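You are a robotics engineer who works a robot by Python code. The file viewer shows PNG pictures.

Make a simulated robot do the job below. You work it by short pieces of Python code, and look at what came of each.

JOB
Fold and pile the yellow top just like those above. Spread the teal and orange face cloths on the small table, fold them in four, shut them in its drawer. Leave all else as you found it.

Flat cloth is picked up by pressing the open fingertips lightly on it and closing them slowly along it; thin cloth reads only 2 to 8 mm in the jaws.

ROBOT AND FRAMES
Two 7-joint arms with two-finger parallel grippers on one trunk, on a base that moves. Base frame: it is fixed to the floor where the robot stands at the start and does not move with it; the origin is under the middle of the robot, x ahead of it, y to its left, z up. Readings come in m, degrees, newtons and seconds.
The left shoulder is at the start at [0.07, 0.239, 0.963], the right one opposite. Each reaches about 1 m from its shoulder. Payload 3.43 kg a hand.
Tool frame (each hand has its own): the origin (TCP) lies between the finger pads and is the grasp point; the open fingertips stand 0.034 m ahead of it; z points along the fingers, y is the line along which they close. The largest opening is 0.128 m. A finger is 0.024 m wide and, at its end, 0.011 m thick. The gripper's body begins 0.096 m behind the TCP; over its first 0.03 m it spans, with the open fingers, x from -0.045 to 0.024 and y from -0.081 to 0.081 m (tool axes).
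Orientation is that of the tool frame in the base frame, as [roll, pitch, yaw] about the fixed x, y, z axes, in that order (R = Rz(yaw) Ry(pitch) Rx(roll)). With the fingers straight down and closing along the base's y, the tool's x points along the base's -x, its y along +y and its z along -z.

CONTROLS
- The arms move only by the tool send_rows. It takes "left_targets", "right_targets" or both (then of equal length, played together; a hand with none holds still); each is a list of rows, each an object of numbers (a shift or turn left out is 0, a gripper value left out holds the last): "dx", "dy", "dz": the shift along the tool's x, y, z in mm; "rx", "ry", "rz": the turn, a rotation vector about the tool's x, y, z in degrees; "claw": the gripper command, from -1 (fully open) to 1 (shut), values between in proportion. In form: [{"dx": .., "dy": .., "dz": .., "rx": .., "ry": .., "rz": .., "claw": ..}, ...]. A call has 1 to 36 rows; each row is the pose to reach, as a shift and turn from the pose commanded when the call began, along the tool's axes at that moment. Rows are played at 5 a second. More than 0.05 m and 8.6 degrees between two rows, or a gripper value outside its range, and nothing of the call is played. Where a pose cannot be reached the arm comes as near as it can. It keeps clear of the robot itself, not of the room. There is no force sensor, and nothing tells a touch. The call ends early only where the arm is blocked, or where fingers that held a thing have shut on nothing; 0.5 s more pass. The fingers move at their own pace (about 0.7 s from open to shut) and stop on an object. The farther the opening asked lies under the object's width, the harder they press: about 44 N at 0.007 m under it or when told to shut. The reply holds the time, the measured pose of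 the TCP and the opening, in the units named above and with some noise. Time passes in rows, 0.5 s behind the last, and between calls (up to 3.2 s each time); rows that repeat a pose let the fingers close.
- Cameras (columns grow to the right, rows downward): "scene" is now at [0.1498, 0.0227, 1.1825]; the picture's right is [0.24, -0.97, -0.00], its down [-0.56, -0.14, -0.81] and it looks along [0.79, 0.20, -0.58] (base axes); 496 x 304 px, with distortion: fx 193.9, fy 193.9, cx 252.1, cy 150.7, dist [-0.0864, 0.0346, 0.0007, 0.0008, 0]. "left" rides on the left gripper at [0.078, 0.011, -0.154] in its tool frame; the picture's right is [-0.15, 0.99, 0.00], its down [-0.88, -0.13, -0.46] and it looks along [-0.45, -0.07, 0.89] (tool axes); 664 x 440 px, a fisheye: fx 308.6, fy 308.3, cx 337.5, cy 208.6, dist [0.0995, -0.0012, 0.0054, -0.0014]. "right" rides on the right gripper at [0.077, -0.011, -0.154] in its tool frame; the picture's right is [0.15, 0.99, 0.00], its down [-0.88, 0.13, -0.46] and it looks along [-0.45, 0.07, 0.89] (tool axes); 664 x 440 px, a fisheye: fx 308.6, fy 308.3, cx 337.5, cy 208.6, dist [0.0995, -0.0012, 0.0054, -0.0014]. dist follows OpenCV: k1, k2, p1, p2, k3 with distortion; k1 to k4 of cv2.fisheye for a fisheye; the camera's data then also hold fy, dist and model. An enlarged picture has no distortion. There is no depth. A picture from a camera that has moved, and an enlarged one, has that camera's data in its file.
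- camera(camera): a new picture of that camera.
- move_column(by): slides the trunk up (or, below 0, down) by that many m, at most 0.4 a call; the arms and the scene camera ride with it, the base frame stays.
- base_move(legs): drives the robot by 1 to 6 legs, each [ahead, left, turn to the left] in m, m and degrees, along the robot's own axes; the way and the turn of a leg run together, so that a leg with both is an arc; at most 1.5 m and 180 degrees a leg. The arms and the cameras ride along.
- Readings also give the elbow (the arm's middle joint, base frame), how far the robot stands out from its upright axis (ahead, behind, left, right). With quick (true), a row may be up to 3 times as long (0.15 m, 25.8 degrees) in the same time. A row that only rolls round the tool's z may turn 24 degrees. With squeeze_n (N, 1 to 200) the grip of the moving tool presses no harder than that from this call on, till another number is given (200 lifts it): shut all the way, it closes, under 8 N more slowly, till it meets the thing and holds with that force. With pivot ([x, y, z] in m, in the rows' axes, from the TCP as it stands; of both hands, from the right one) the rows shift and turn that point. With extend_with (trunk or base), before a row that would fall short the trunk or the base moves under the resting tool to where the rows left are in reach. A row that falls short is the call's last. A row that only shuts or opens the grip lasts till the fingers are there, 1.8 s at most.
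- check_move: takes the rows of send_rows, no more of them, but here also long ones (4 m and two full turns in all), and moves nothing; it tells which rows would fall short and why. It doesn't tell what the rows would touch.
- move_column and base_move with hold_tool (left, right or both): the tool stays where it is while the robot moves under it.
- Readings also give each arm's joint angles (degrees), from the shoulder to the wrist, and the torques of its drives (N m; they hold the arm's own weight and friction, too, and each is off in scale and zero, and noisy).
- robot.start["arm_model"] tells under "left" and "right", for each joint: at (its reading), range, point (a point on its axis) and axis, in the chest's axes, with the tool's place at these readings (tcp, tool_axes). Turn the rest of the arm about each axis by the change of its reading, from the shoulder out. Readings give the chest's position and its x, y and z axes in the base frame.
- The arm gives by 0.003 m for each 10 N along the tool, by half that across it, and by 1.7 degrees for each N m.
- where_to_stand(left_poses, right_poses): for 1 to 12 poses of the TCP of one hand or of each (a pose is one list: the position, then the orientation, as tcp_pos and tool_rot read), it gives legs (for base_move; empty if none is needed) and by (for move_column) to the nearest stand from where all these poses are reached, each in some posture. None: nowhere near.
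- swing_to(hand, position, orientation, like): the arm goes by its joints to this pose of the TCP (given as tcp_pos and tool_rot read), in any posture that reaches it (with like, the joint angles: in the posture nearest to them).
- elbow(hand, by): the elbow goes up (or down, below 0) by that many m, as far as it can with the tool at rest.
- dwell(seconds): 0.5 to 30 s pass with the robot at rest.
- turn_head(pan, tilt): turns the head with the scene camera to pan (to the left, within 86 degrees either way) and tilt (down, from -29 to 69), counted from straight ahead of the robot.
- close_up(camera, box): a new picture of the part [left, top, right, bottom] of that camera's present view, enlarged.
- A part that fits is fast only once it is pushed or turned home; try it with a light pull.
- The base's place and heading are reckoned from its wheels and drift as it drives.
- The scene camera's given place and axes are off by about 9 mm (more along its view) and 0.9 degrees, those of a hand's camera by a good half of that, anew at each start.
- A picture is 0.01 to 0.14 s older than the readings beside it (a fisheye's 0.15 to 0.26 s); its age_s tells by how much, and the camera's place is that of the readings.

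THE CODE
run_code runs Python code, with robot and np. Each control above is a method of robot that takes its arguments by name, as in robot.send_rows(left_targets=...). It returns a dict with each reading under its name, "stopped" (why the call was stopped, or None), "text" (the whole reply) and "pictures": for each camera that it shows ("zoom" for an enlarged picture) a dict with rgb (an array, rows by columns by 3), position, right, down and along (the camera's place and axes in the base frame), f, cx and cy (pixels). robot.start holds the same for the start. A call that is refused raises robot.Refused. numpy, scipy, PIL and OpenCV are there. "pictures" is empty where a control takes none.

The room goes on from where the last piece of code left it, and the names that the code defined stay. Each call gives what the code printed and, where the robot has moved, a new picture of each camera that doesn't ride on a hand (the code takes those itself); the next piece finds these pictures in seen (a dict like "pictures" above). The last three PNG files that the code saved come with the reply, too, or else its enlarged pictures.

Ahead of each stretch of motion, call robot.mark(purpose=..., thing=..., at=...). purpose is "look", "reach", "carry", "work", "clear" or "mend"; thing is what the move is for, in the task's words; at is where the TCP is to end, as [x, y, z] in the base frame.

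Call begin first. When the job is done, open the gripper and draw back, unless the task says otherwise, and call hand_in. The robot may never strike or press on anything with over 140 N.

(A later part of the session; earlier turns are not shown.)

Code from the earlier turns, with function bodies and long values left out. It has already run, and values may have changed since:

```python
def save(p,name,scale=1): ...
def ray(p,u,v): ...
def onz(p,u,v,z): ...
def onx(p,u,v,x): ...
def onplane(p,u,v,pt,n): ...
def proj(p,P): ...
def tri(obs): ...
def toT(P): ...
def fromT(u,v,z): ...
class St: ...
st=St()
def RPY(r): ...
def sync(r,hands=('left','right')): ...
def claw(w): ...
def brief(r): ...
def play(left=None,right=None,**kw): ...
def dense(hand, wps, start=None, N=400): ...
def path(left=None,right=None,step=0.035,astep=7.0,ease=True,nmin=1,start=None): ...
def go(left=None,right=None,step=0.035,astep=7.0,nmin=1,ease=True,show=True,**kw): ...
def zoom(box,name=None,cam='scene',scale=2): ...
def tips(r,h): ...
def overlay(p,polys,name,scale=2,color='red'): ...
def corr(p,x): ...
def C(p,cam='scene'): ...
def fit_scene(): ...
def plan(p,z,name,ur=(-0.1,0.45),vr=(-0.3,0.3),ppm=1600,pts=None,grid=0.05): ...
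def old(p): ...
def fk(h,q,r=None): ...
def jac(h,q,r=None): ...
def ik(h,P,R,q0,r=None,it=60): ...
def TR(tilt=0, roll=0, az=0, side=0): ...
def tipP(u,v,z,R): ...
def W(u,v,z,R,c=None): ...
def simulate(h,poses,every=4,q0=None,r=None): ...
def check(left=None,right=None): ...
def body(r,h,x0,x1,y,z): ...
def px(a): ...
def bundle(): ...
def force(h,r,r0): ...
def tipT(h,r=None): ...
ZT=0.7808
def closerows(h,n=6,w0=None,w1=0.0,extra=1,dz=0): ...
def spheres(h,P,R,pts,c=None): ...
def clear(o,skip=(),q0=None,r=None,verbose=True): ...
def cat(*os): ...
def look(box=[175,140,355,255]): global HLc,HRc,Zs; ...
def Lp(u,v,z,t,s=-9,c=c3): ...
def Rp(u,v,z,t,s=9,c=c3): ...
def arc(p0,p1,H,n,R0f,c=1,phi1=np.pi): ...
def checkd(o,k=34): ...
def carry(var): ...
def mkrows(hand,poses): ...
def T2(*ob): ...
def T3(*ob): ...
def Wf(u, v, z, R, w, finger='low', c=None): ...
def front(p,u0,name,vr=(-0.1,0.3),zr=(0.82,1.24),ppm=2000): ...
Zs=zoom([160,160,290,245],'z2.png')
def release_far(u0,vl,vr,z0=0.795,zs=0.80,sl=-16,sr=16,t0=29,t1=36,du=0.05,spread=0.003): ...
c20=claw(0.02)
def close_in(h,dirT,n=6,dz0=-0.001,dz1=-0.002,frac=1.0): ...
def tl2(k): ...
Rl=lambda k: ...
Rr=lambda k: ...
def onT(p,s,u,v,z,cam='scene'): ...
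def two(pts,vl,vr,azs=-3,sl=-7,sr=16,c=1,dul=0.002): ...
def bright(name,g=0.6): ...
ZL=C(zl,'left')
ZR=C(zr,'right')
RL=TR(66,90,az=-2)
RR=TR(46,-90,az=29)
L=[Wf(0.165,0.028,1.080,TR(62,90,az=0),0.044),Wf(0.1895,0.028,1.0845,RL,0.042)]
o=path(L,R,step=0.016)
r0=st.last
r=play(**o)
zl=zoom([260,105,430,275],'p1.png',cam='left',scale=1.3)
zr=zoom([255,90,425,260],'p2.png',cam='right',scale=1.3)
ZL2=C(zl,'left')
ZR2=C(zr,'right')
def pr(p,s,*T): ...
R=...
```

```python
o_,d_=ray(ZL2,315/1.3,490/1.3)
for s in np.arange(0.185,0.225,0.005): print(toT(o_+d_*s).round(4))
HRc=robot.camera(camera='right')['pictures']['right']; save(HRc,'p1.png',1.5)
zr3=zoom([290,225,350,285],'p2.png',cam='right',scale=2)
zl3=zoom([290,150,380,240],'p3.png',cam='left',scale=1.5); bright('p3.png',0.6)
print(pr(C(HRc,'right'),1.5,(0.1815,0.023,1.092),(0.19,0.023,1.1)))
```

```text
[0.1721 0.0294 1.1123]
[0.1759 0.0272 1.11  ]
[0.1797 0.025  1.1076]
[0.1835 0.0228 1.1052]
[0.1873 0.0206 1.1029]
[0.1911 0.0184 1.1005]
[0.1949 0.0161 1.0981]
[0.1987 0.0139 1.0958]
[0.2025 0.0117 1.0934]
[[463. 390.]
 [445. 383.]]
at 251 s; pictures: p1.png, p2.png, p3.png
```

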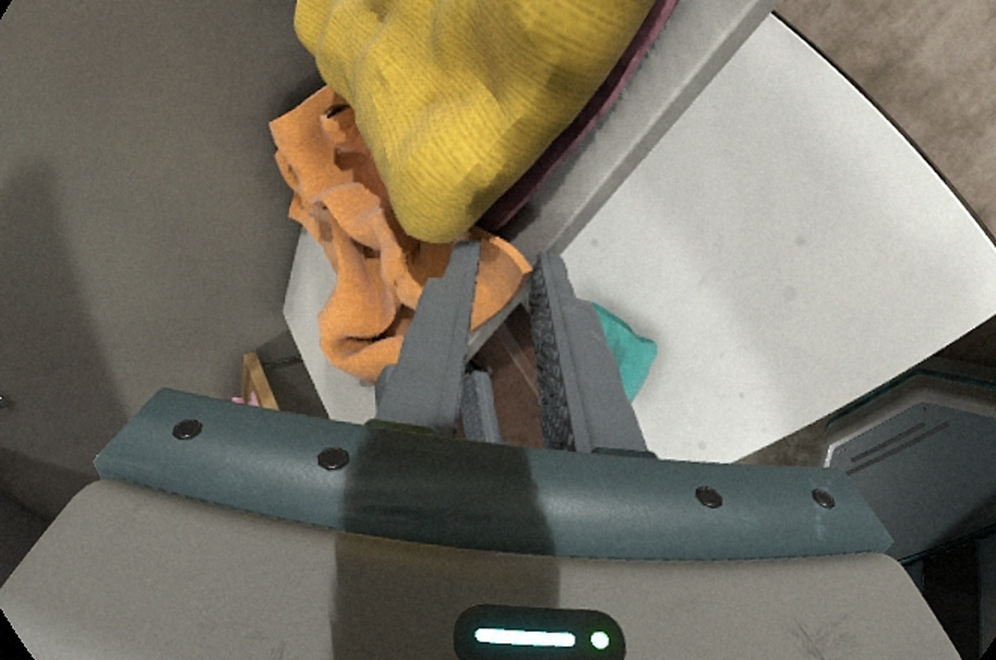

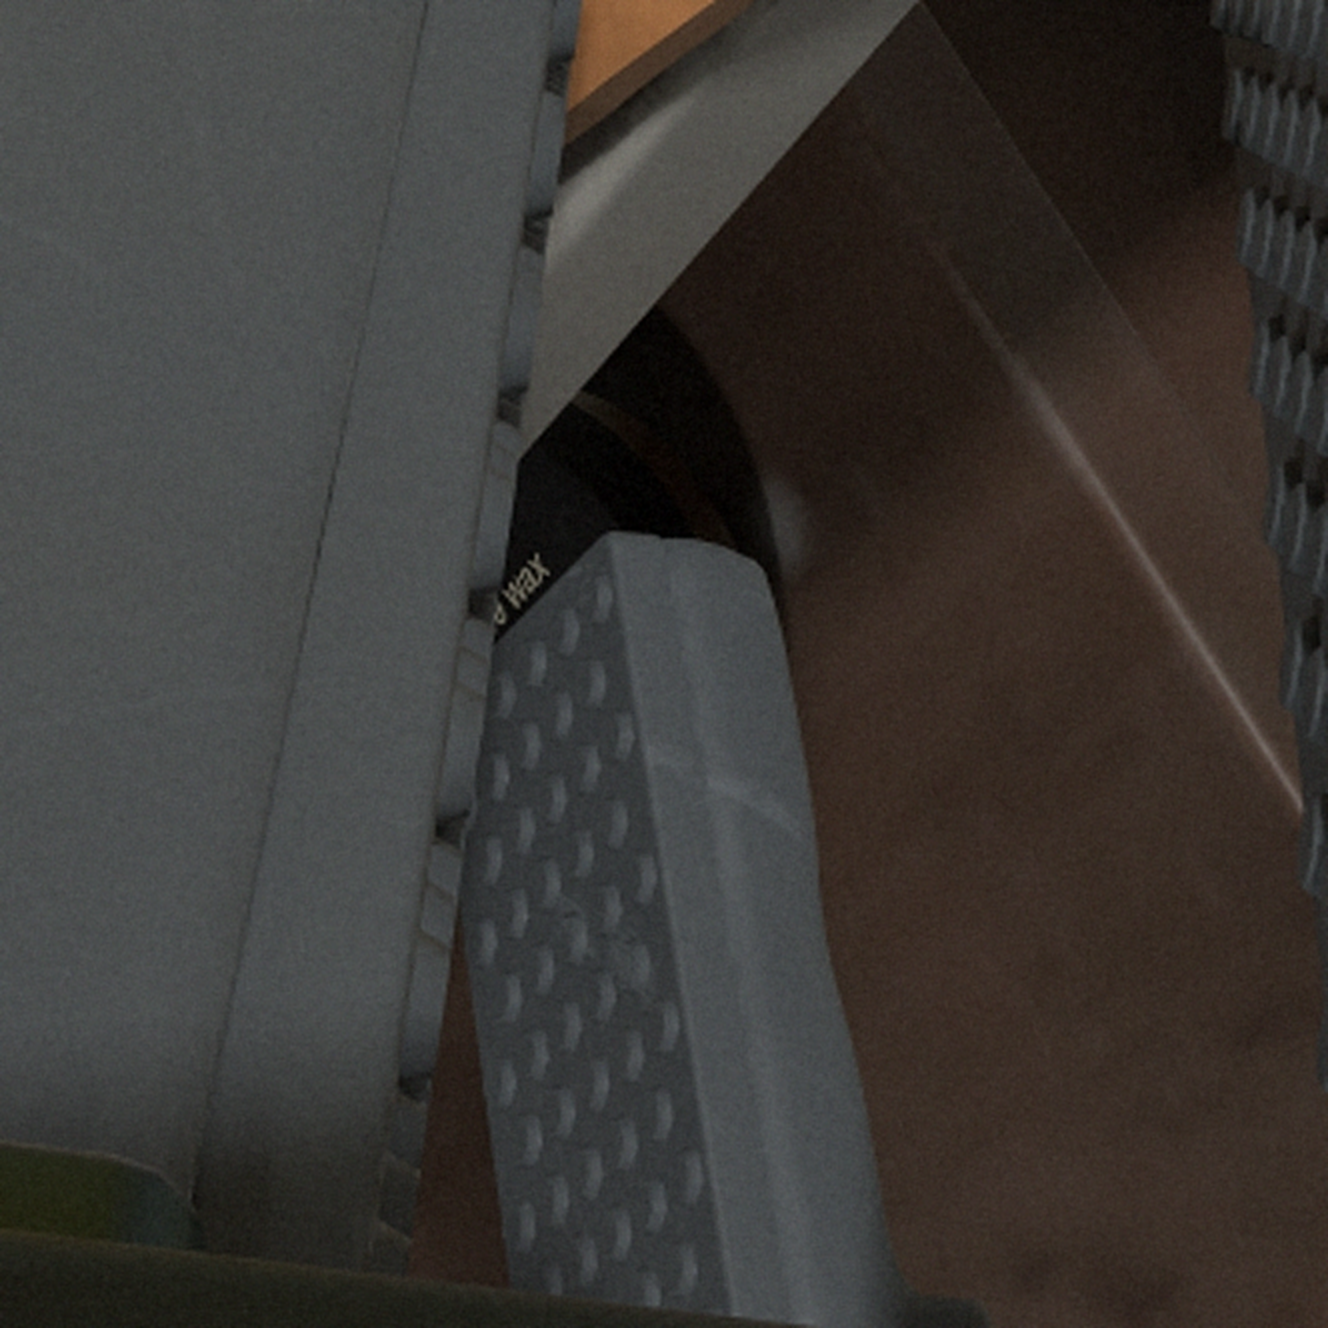

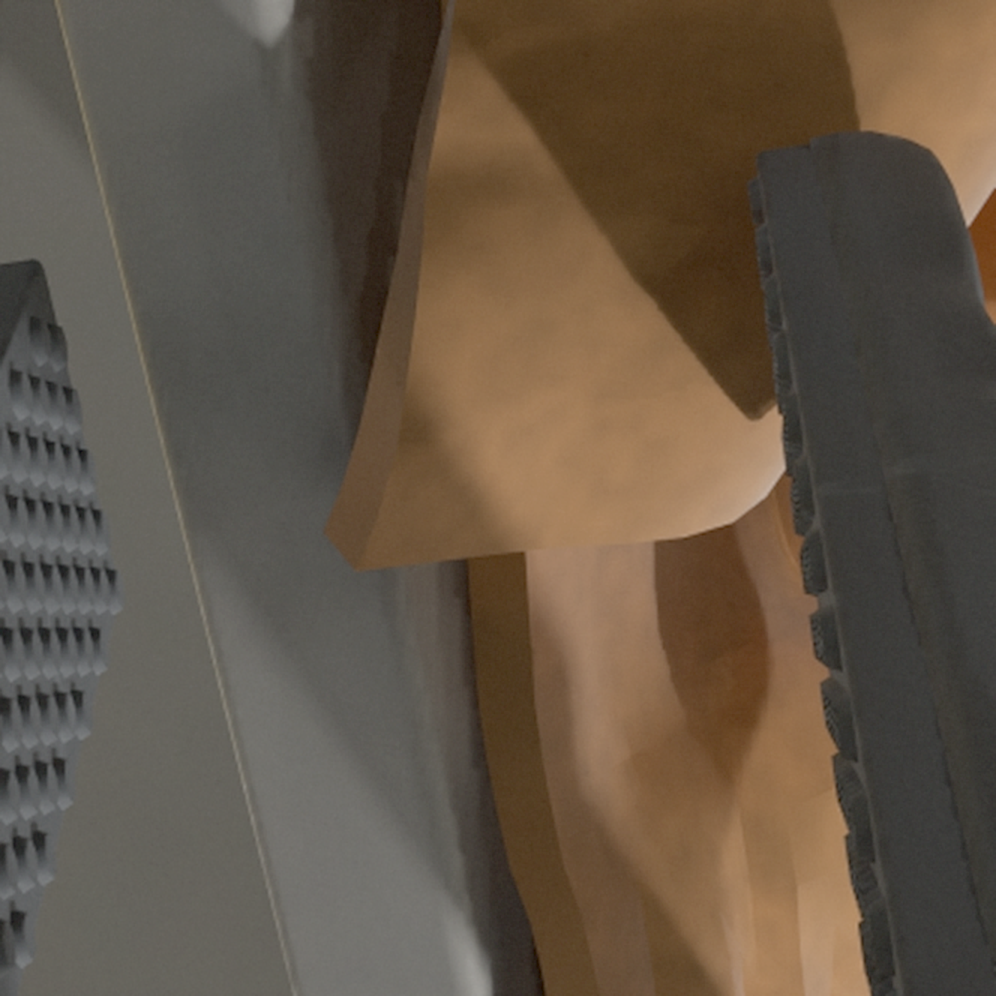

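```python
n=5
L=[Wf(0.1895+0.001*k,0.028-0.002*k,1.0845+0.0135*k,RL,max(0.042*(1-k),0.003),c=claw(0.042*(1-k))) for k in np.arange(1,n+1)/n]
R=[Wf(0.1905,-0.079,1.103,RR,max(0.024*(1-k),0.003),c=claw(0.024*(1-k))) for k in np.arange(1,n+1)/n]
r=play(left=L+[L[-1]],right=R+[R[-1]]); brief(r)
for h in o: print(h,tipT(h),force(h,r,r0))
zl=zoom([260,105,430,275],'p1.png',cam='left',scale=1.3); bright('p1.png',0.7)
zr=zoom([255,90,425,260],'p2.png',cam='right',scale=1.3)
```

```text
t 253.1 stopped None
 left T[0.1603 0.0268 1.1169] rot[113.    0.   93.8] w 0.0034 elbowT [0.031 0.33  1.347] q[  96.7    3.  -113.3  117.1   25.2  -98.9   30.2]
 right T[ 0.1703 -0.0901  1.1295] rot[-133.6    0.1  -55.6] w 0.0025 elbowT [-0.1259 -0.4727  1.238 ] q[ 72.5  54.4 -70.3 126.3  53.2 -65.6 -44.5]
left [0.1916 0.0259 1.1036] [2.8142 0.859  9.0207]
right [ 0.1918 -0.0782  1.1061] [1.6143 1.0955 1.7775]
at 253 s; pictures: scene, p1.png, p2.png
```

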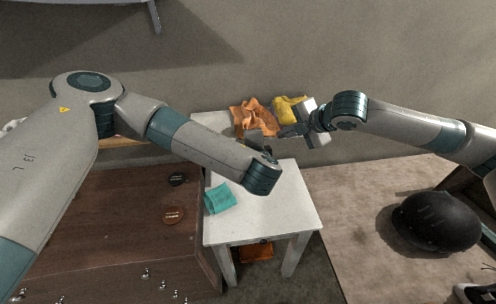

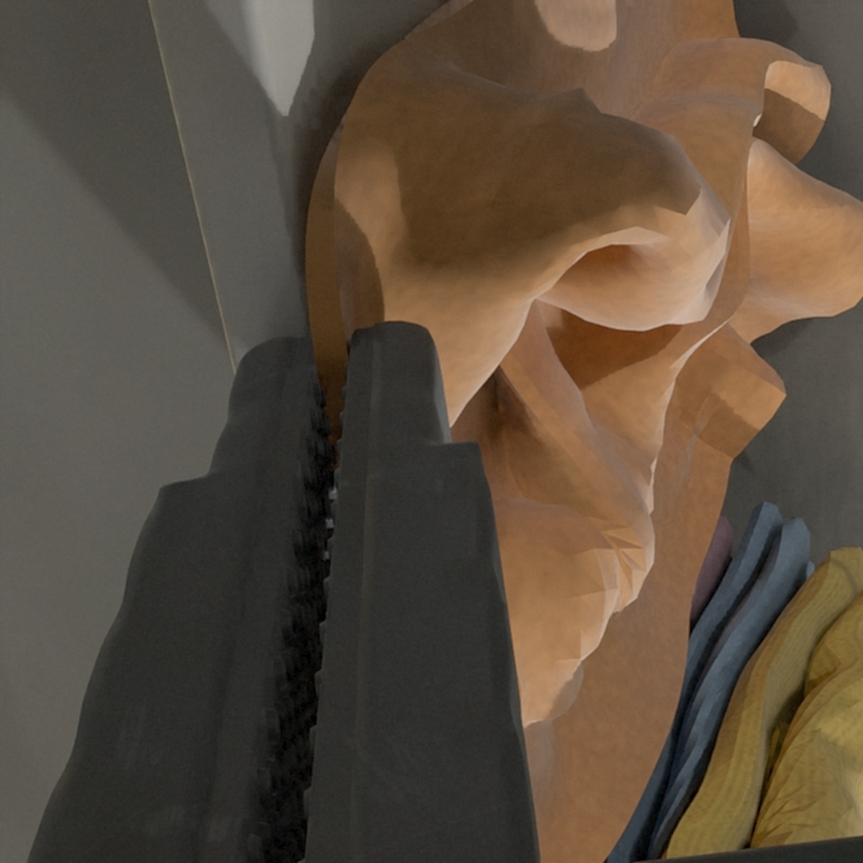

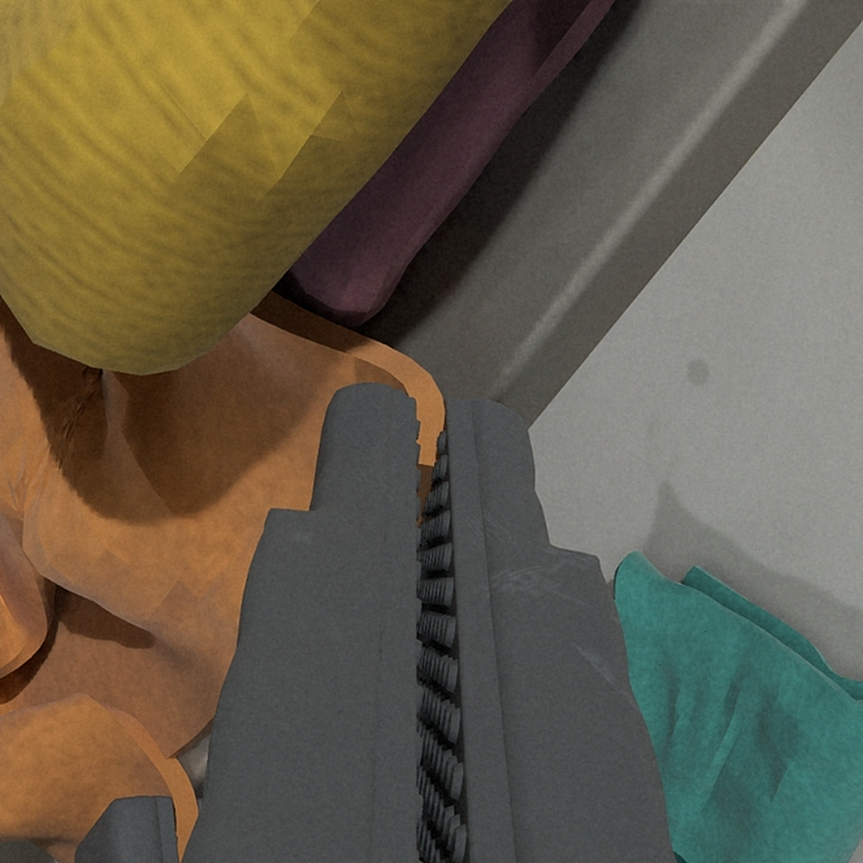

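```python
L=[W(0.165,0.042,1.120,TR(58,90,az=-6),1),W(0.075,0.100,1.130,TR(30,90,az=-4,side=-14),1),W(-0.012,0.125,1.10,TR(4,90,side=-22),1),W(-0.032,0.095,1.05,TR(0,90,side=-24),1)]
R=[W(0.165,-0.076,1.122,TR(42,-90,az=24),1),W(0.075,-0.070,1.130,TR(22,-90,az=8,side=14),1),W(-0.012,-0.088,1.10,TR(2,-90,side=20),1),W(-0.032,-0.125,1.05,TR(0,-90,side=20),1)]
o=path(L,R,step=0.028); print(len(o['left'])); clear(o,skip=('shelf',)); checkd(o)
```

```text
14
left joint margins [ 67.  28.  36.  12.  73.  19. 144.] end [ 92.  33. -95. 131.  86. -62.   8.]
right joint margins [ 89.  74.  77.  10.  67.  29. 130.] end [ 70.  64. -67. 134.  95. -81. -21.]
{}
every row is in reach
at 253 s; pictures: scene
```

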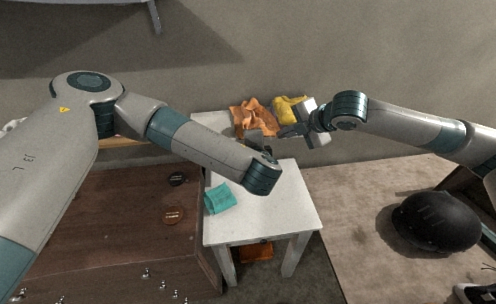

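```python
robot.mark(purpose='carry',thing='orange face cloth',at=[float(x) for x in o['right'][-1][0]])
r=play(**o); brief(r)
look([175,90,375,270])
```

```text
t 256.6 stopped None
 left T[-0.0327  0.1081  1.0807] rot[-179.9   24.2   95.5] w 0.0025 elbowT [-0.022   0.5429  1.321 ] q[ 91.5  32.9 -94.7 131.5  84.5 -62.3   9.1]
 right T[-0.033  -0.1359  1.0817] rot[-179.8   20.3  -84.4] w 0.0025 elbowT [-0.1872 -0.5151  1.249 ] q[ 68.9  64.1 -65.9 135.   93.9 -80.8 -21. ]
at 258 s; pictures: scene, z3.png, z1.png, z2.png
```

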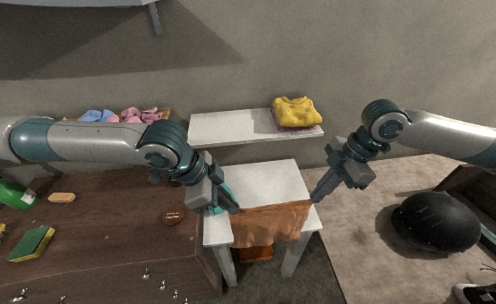

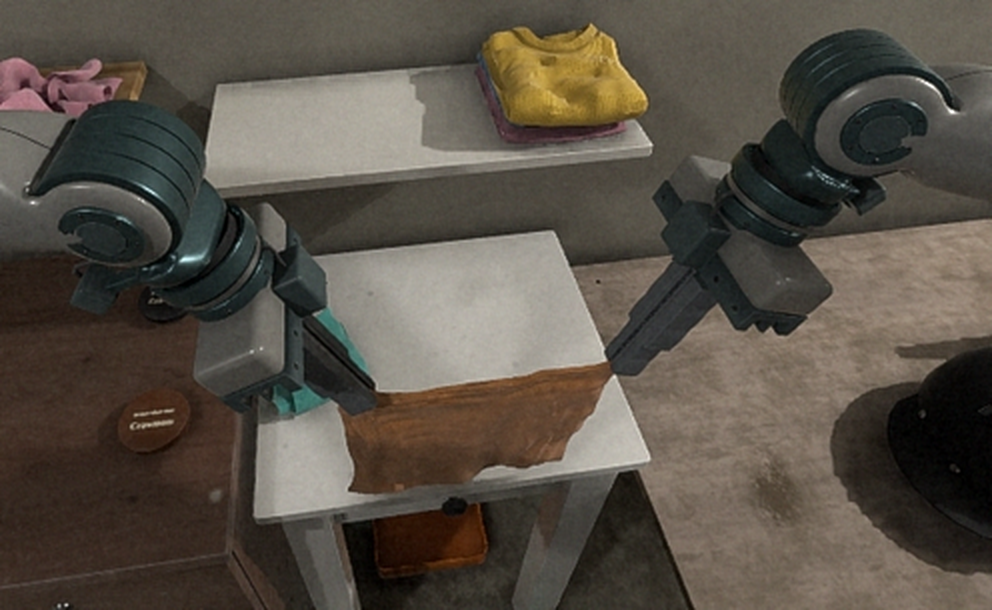

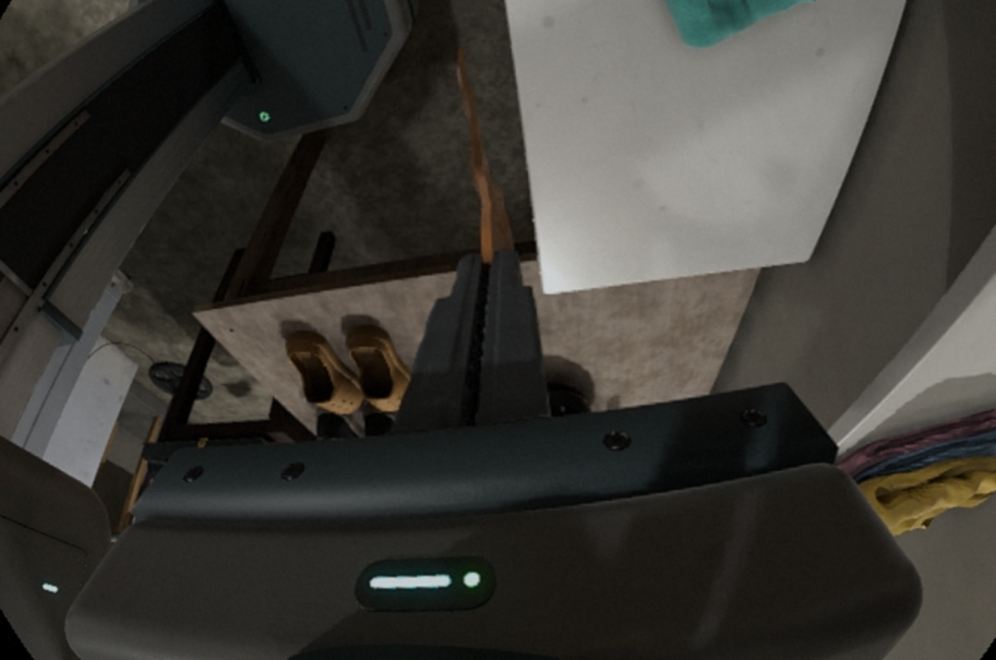

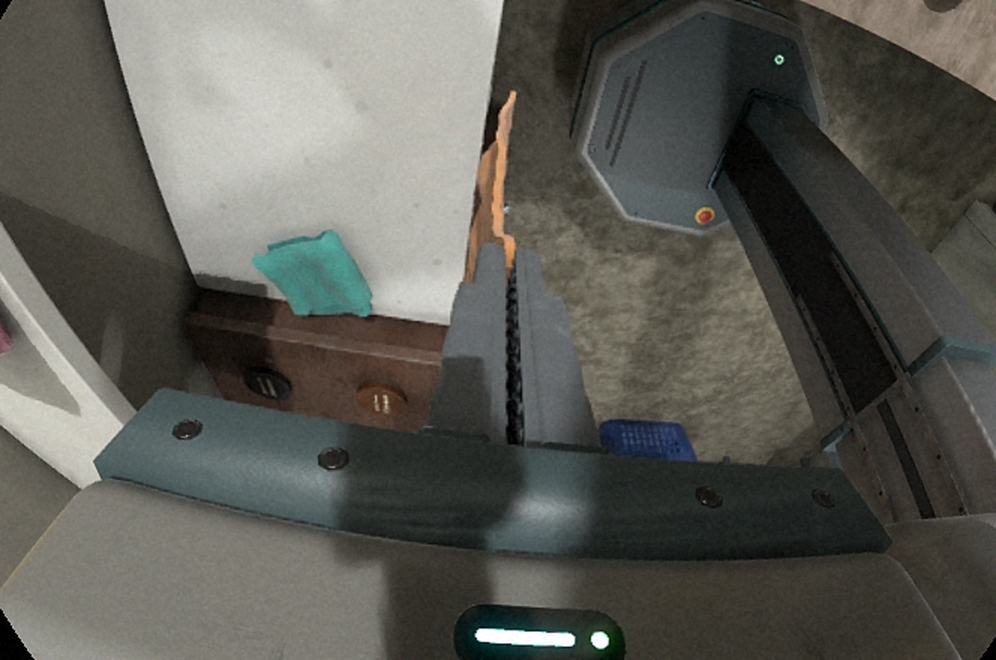

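```python
front(C(Zs),-0.033,'p1.png',vr=(-0.18,0.16),zr=(0.76,1.10),ppm=2400)
print(T3((C(HRc,'right'),1.5,513,91),(C(Zs),2,562,459)),T3((C(HLc,'left'),1.5,461,49),(C(Zs),2,349,490)))
print(tipT('left'),tipT('right'))
zl=zoom([280,120,380,220],'p2.png',cam='left',scale=1.0); bright('p2.png',0.7)
zr=zoom([290,120,390,220],'p3.png',cam='right',scale=1.0)
```

```text
(array([-0.0191, -0.1182,  0.8323]), [0.0097, 0.0097]) (array([-0.0358,  0.1285,  0.8767]), [0.0105, 0.0105])
[-0.0328  0.0941  1.0497] [-0.0329 -0.1241  1.0498]
at 261 s; pictures: p1.png, p2.png, p3.png
```

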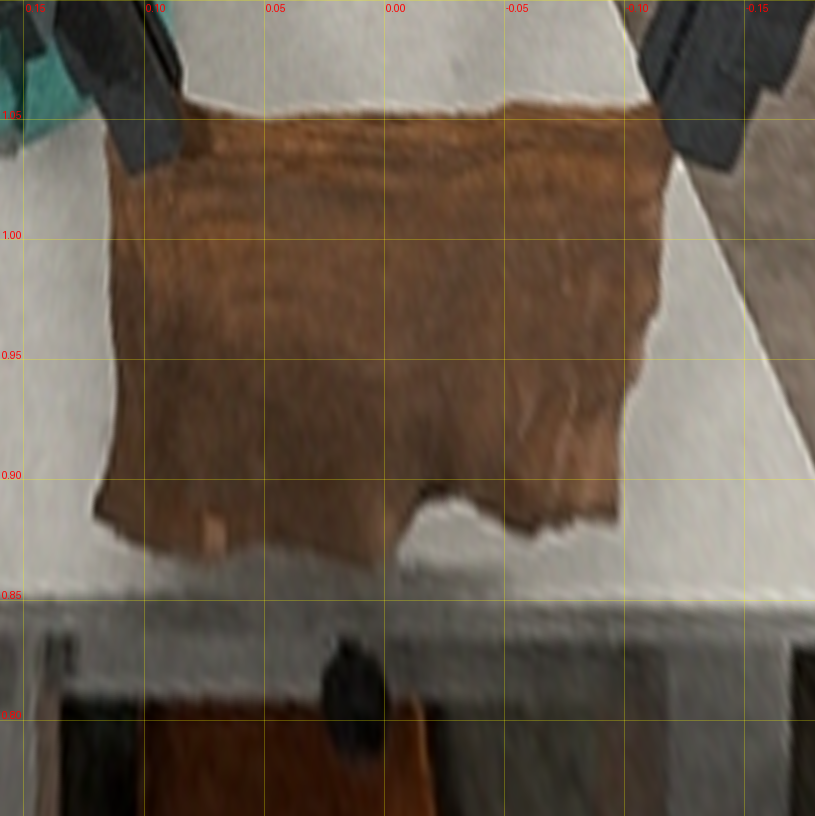

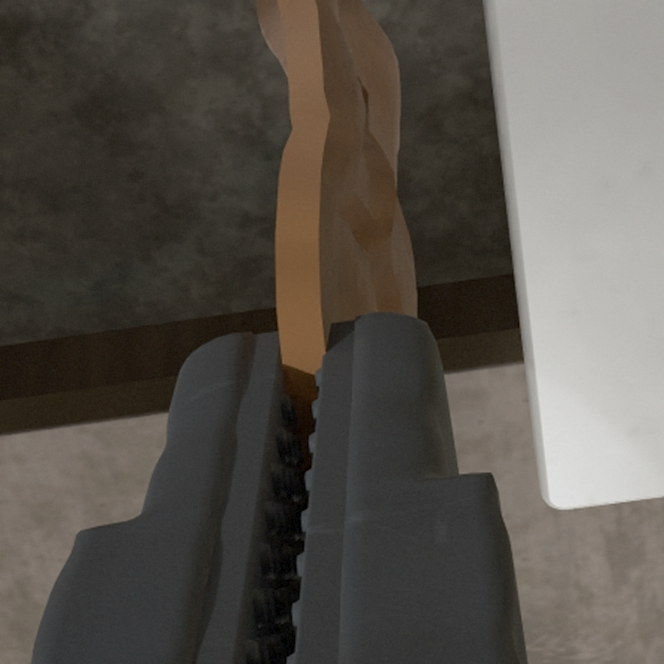

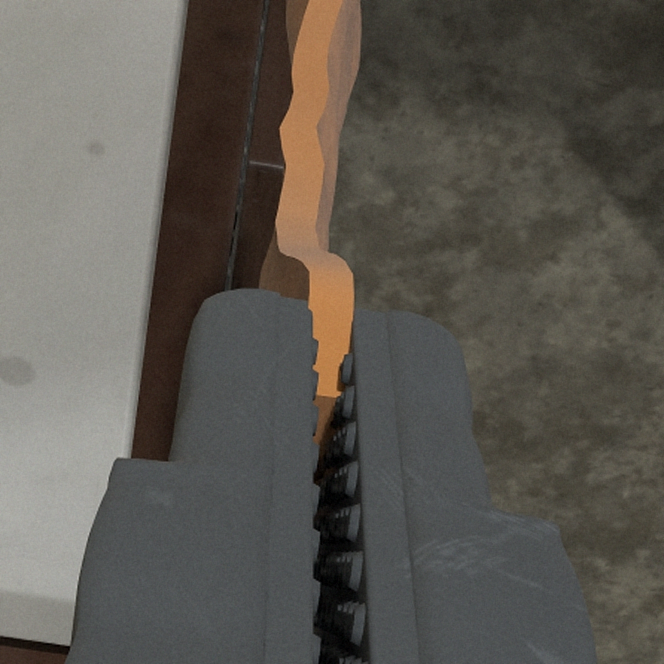

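```python
vl,vr=0.030,-0.187
pts=[(-0.034,0.96,0,0.4),(-0.012,0.865,6,0.9),(0.06,0.815,15,1),(0.16,0.803,25,1),(0.255,0.799,34,1)]
L=[W(u,0.095+(vl-0.095)*k,z,TR(t,90,side=-24+4*k),1) for u,z,t,k in pts]
R=[W(u,-0.124+(vr+0.124)*k,z,TR(t,-90,side=20-2*k),1) for u,z,t,k in pts]
o=path(L,R,step=0.03); print(len(o['left'])); clear(o); checkd(o)
```

```text
18
left joint margins [ 80.  36.  38.  14.  82.  53. 157.] end [  70.   13. -108.   80.   34.  -41.    2.]
right joint margins [103.  72.  71.  10.  72.  35. 121.] end [ 49.  49. -74.  87.  55. -36. -51.]
{('left', 'shelf'): (0.046, 'wrist', 17), ('right', 'shelf'): (0.05, 'wrist', 17)}
every row is in reach
at 261 s; pictures: scene
```

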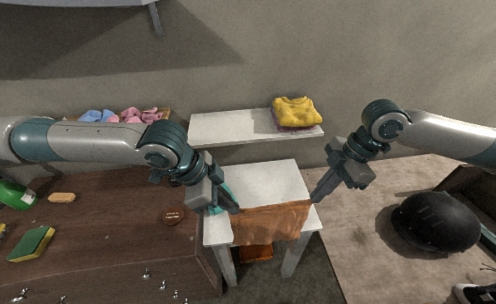

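```python
robot.mark(purpose='work',thing='orange face cloth, spread on the small table',at=[float(x) for x in o['right'][-1][0]])
r=play(**o); brief(r)
look([185,152,345,252])
plan(C(Zs),ZT+0.003,'z1.png',ur=(-0.03,0.4),vr=(-0.26,0.14),ppm=2000);
```

```text
t 265.1 stopped None
 left T[0.2365 0.0414 0.8255] rot[144.5  16.7  83.8] w 0.0025 elbowT [-0.0019  0.4065  1.162 ] q[  70.3   13.4 -108.5   81.3   33.9  -40.8    2.7]
 right T[ 0.2366 -0.1971  0.8253] rot[-144.9   14.8  -74.2] w 0.0025 elbowT [-0.1568 -0.4487  1.126 ] q[ 49.8  49.7 -75.   88.6  54.7 -36.1 -50.1]
at 265 s; pictures: scene, z3.png, z2.png, z1.png
```

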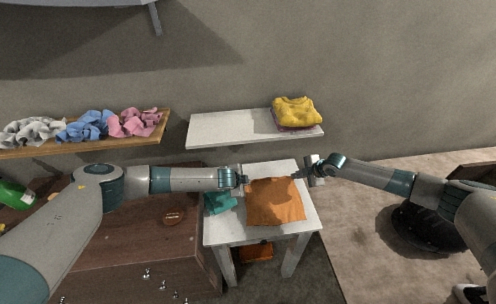

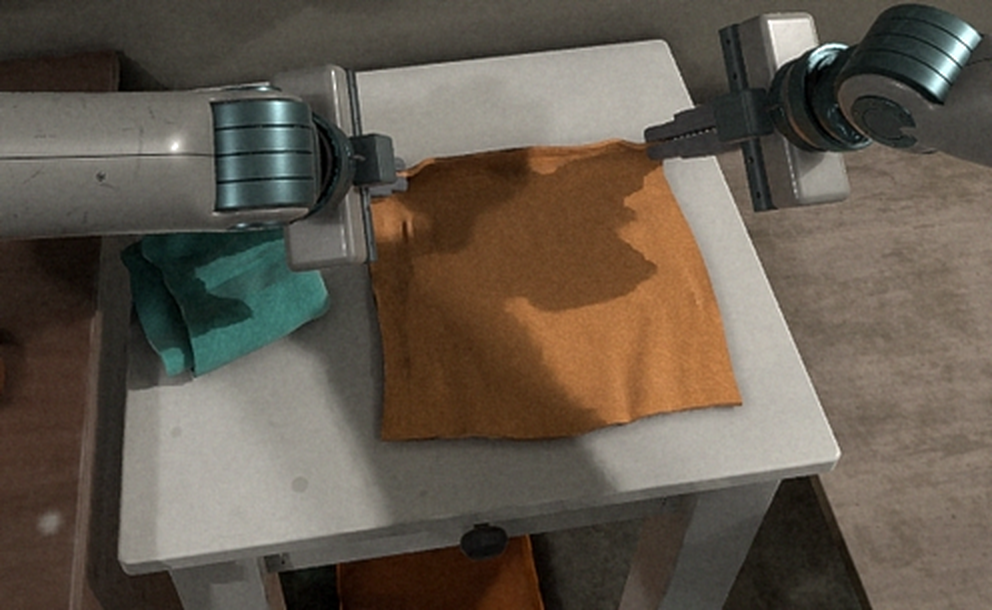

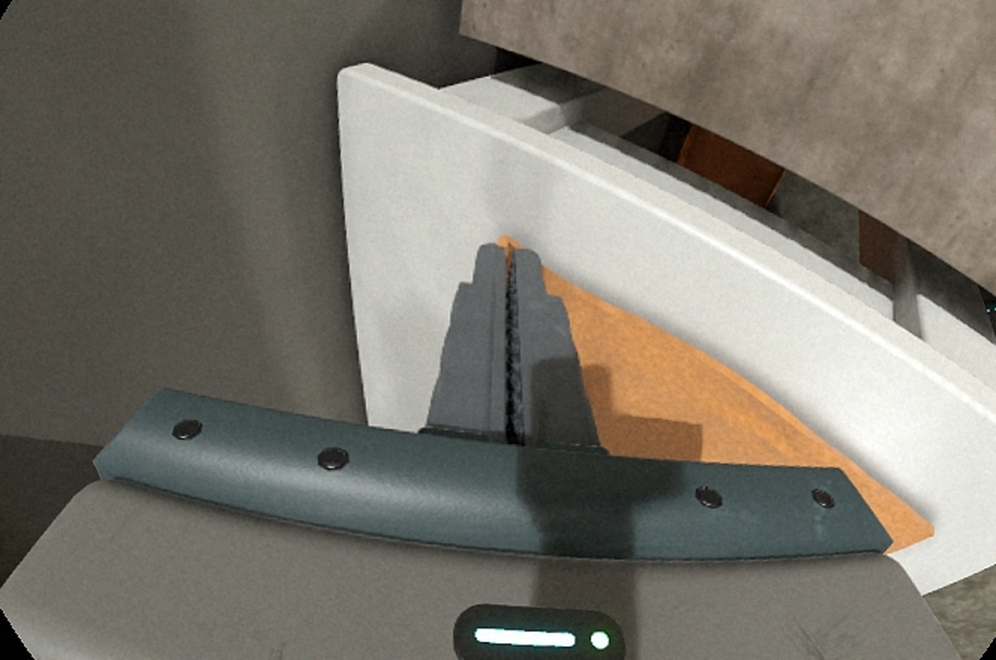

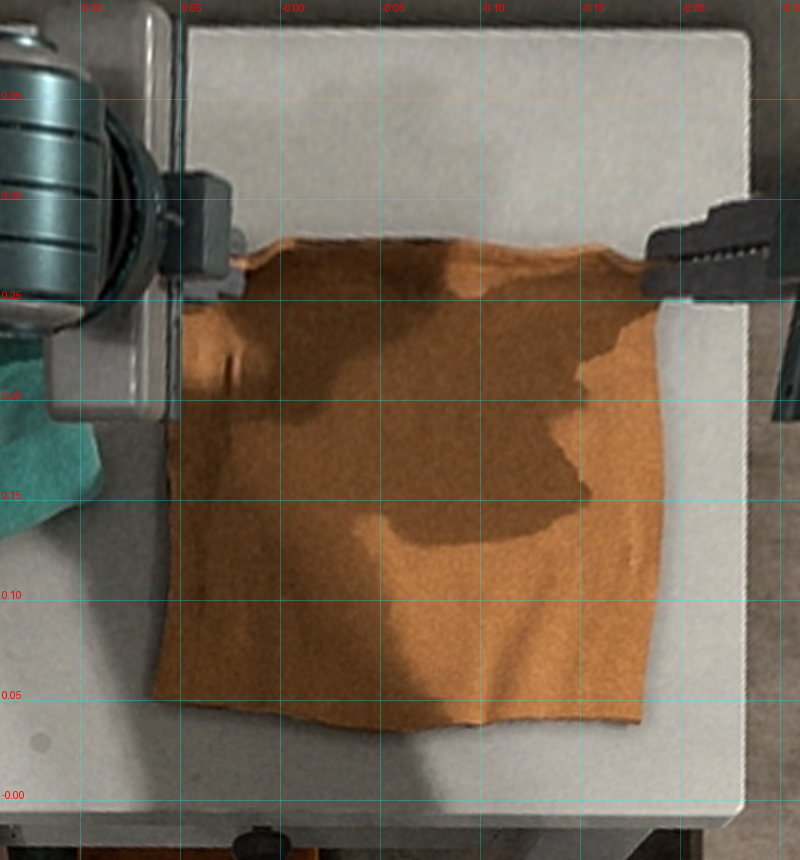

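```python
rf=release_far(0.257,0.030,-0.187,z0=0.795,zs=0.80,sl=-20,sr=18,t0=34,t1=38,du=0.03,spread=0.002)
Ro=TR(35,0,side=6); Rf=TR(35,0,side=6)
c=path([W(0.285,-0.01,0.838,TR(42,72,side=-14),c20),W(0.275,-0.10,0.84,TR(40,35,side=-3),claw(0.03)),W(0.272,-0.178,0.815,Rf,claw(0.03))],
       [W(0.255,-0.195,0.842,TR(41,-75,side=16),c20),W(0.14,-0.19,0.845,TR(37,-38,side=10),claw(0.03)),W(0.064,-0.174,0.815,Ro,claw(0.03))],step=0.03,astep=7.5,start={h:rf[h][-1] for h in rf})
o=cat(rf,c); print(len(rf['left']),len(c['left'])); clear(o); checkd(o)
```

```text
9 15
left joint margins [100. -17.  38.   4. 130.  46. 104.] end [ 60. -40. -82.   6.  22. -56.  68.]
right joint margins [ 76.  70.  72.  18. 109.  46. 118.] end [ 10.  50. -40. 126.  19. -69.  54.]
{('left', 'shelf'): (0.027, 'wrist', 23), ('right', 'shelf'): (0.042, 'wrist', 8), ('arms',): (0.027, 'wrist', 'body', 19)}
left hand would fall short: row 20, 21, 22, 23, 24 (row 20: the arm would meet the robot's body; short by 0.003 m and 1.0 degrees; no clear posture reaches the last pose from here; it does with the base 0.071 m ahead and -0.071 to the left; with extend_with the robot looks for a place from which the rows are in reach)
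at 265 s; pictures: scene
```

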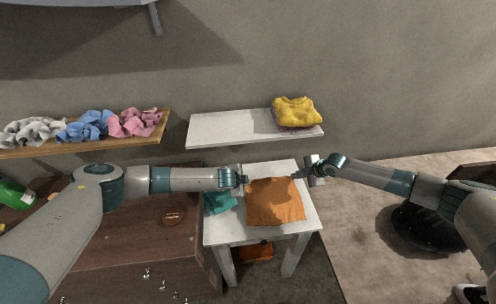

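```python
c30=claw(0.03)
print('--- A: left->right')
c=path([W(0.29,0.04,0.835,TR(41,70,side=-16),c20),W(0.28,0.052,0.835,TR(38,33,side=-10),c30),W(0.272,0.052,0.815,TR(35,0,side=-6),c30)],
       [W(0.24,-0.175,0.842,TR(41,-75,side=14),c20),W(0.12,-0.07,0.85,TR(38,-38,side=4),c30),W(0.072,0.055,0.815,TR(36,0,side=-6),c30)],step=0.03,astep=7.5,start={h:rf[h][-1] for h in rf})
aL=arc((0.272,0.045,0.789),(0.27,-0.165,0.80),0.064,14,lambda k:TR(35+4*np.sin(np.pi*k),0,az=-10*k,side=-6-12*np.sin(np.pi*min(k,.5))))
aR=arc((0.072,0.048,0.789),(0.062,-0.163,0.80),0.064,14,lambda k:TR(36+3*np.sin(np.pi*k),0,side=-6-2*k))
oA=cat(rf,c,{'left':aL,'right':aR}); clear(oA); checkd(oA)
print('--- B: right->left, left hand near')
c2=path([W(0.24,0.02,0.842,TR(41,72,az=-5,side=-14),c20),W(0.12,-0.08,0.85,TR(38,35,az=-18,side=-3),c30),W(0.064,-0.172,0.815,TR(35,0,az=-28,side=6),c30)],
       [W(0.29,-0.187,0.835,TR(41,-70,side=15),c20),W(0.28,-0.182,0.835,TR(38,-33,side=10),c30),W(0.272,-0.178,0.815,TR(35,0,side=6),c30)],step=0.03,astep=7.5,start={h:rf[h][-1] for h in rf})
bL=arc((0.064,-0.172,0.789),(0.07,0.043,0.80),0.064,14,lambda k:TR(35+3*np.sin(np.pi*k),0,az=-28+20*k,side=6))
bR=arc((0.272,-0.178,0.789),(0.272,0.04,0.80),0.064,14,lambda k:TR(35+4*np.sin(np.pi*k),0,side=6+10*np.sin(np.pi*min(k,.5))))
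oB=cat(rf,c2,{'left':bL,'right':bR}); clear(oB); checkd(oB)
```

```text
--- A: left->right
left joint margins [100.  10.  38.  45. 130.  46. 104.] end [ 55. -13. -77.  47.  34. -45.  51.]
right joint margins [ 74.  33.  72.  14. 109.  12. 118.] end [  8.  36. -40. 125.   0. -87.  51.]
{('left', 'shelf'): (0.009, 'wrist', 33), ('right', 'shelf'): (0.042, 'wrist', 8), ('arms',): (0.041, 'cam', 'finger', 22)}
every row is in reach
--- B: right->left, left hand near
left joint margins [100.  11.  38.  36. 130.  13.  95.] end [ 41.   9. -83. 106.   6. -98.  77.]
right joint margins [ 99.  41.  72.  47. 109.  49. 120.] end [ 35.  18. -48.  86.  25. -62.  41.]
{('left', 'shelf'): (0.037, 'wrist', 8), ('right', 'shelf'): (0.021, 'wrist', 32), ('arms',): (0.045, 'body', 'fore', 22)}
every row is in reach
at 265 s; pictures: scene
```

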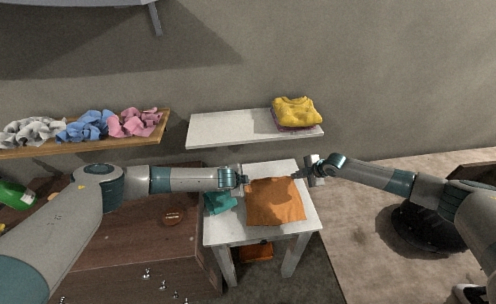

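```python
c=path([W(0.29,0.04,0.833,TR(43,70,side=-16),c20),W(0.28,0.050,0.833,TR(41,33,side=-10),c30),W(0.272,0.050,0.815,TR(37,0,side=-6),c30)],
       [W(0.24,-0.175,0.842,TR(41,-75,side=14),c20),W(0.12,-0.07,0.85,TR(38,-38,side=4),c30),W(0.072,0.055,0.815,TR(36,0,side=-6),c30)],step=0.03,astep=7.5,start={h:rf[h][-1] for h in rf})
clear(cat(rf,c))
robot.mark(purpose='clear',thing='orange face cloth, spread',at=[float(x) for x in rf['right'][-1][0]])
r=play(**rf)
robot.mark(purpose='reach',thing='orange face cloth, left edge',at=[float(x) for x in c['right'][-1][0]])
r=play(**c); brief(r)
look([185,152,345,252])
```

```text
left joint margins [100.  32.  38.  61. 130.  46. 104.] end [ 50.   9. -73.  79.  18. -69.  68.]
right joint margins [ 84.  33.  72.  20. 109.  14. 119.] end [  18.   10.  -54.  115.  -13. -101.   53.]
{('left', 'shelf'): (0.036, 'wrist', 9), ('right', 'shelf'): (0.042, 'wrist', 8), ('arms',): (0.034, 'cam', 'finger', 22)}
t 272.0 stopped None
 left T[0.252  0.053  0.8424] rot[-174.2   37.1 -174.8] w 0.0297 elbowT [-0.0605  0.3709  1.049 ] q[ 50.7   8.7 -73.6  79.7  18.2 -70.   68. ]
 right T[0.0526 0.0575 0.8421] rot[-173.9   36.  -174.5] w 0.0305 elbowT [-0.2448 -0.1922  0.913 ] q[  17.9   10.1  -54.1  115.2  -12.9 -101.3   52.9]
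at 272 s; pictures: scene, z3.png, z1.png, z2.png
```

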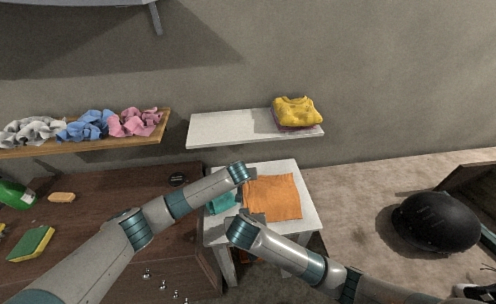

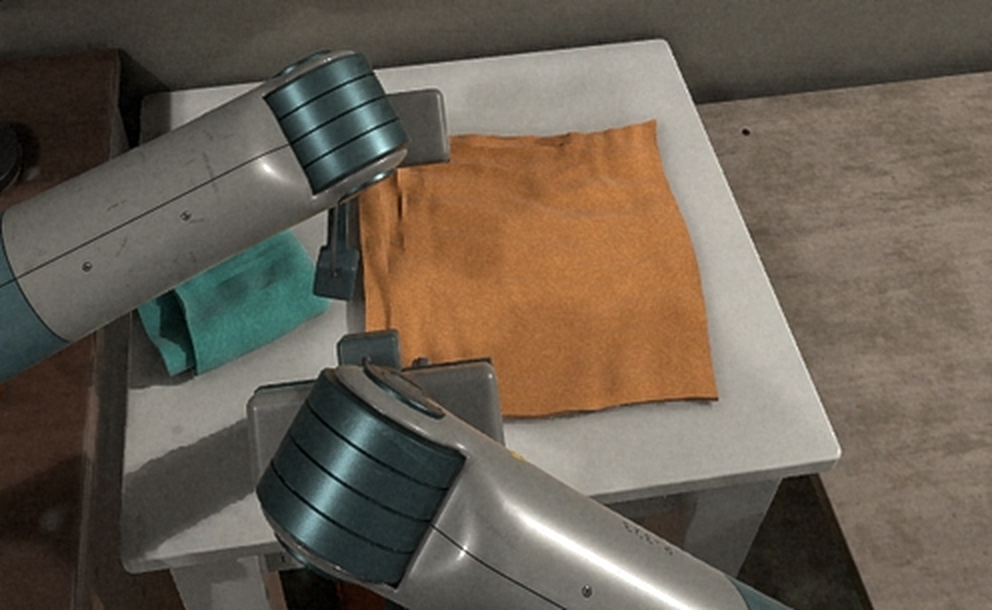

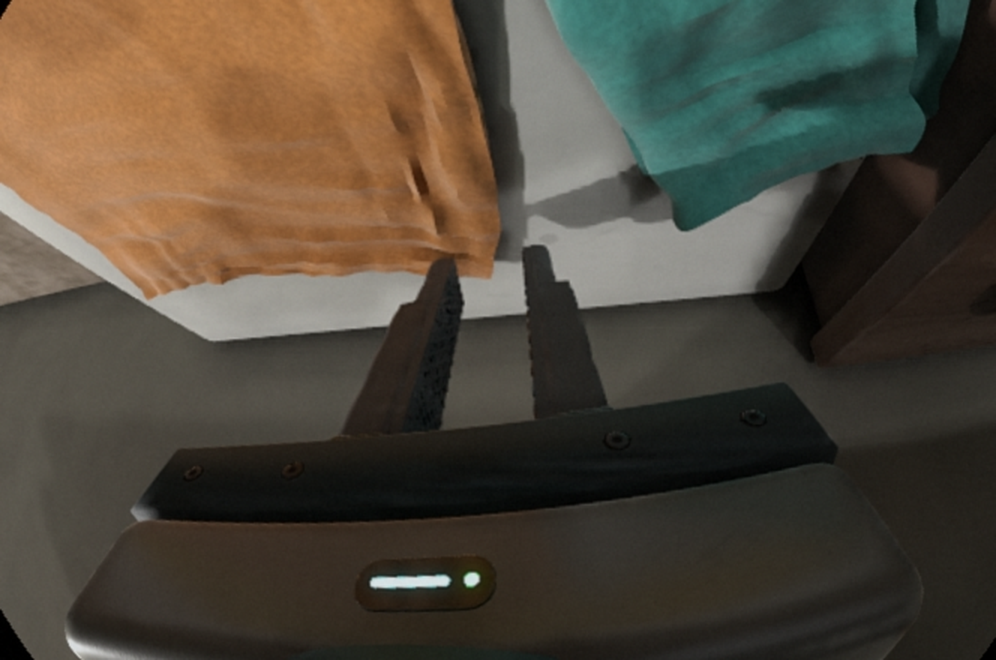

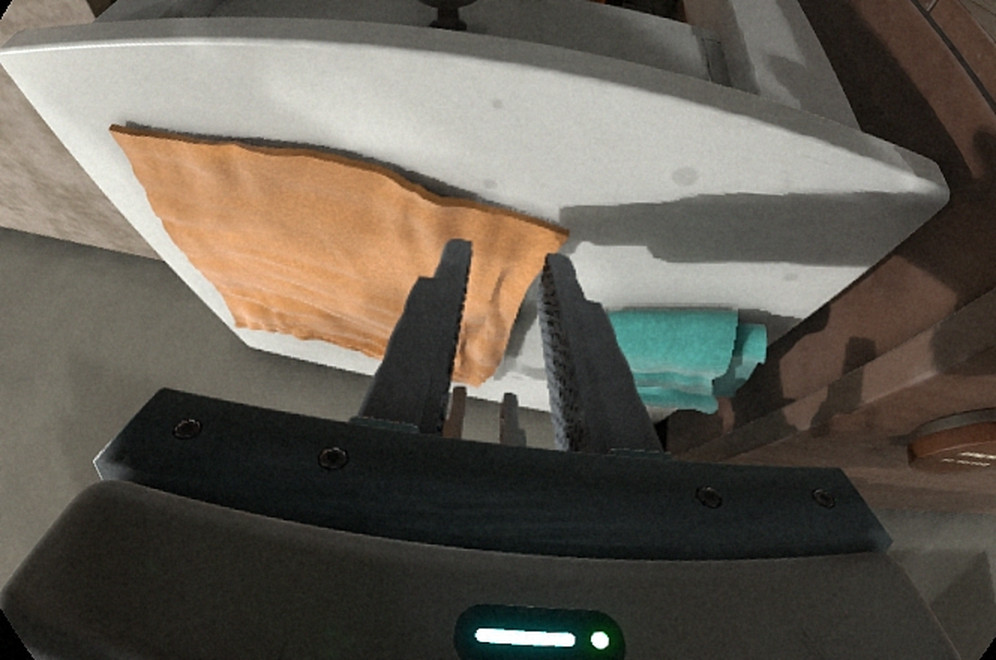

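```python
plan(C(Zs),ZT+0.003,'p1.png',ur=(-0.02,0.38),vr=(-0.24,0.14),ppm=2200)
plan(C(HLc,'left'),ZT+0.003,'p2.png',ur=(-0.02,0.38),vr=(-0.24,0.14),ppm=2200)
plan(C(HRc,'right'),ZT+0.003,'p3.png',ur=(-0.02,0.38),vr=(-0.24,0.14),ppm=2200)
print('FL',T3((C(HLc,'left'),1.5,492,277),(C(HRc,'right'),1.5,480,386)),'FR',T3((C(HLc,'left'),1.5,149,298),(C(Zs),2,656,120)),'NR',T3((C(HRc,'right'),1.5,110,130),(C(Zs),2,718,400)))
```

```text
FL (array([0.3187, 0.0398, 0.7877]), [0.0012, 0.0012]) FR (array([ 0.2846, -0.1939,  0.7927]), [0.0005, 0.0005]) NR (array([ 0.0413, -0.1632,  0.7872]), [0.0002, 0.0002])
at 272 s; pictures: p1.png, p2.png, p3.png
```

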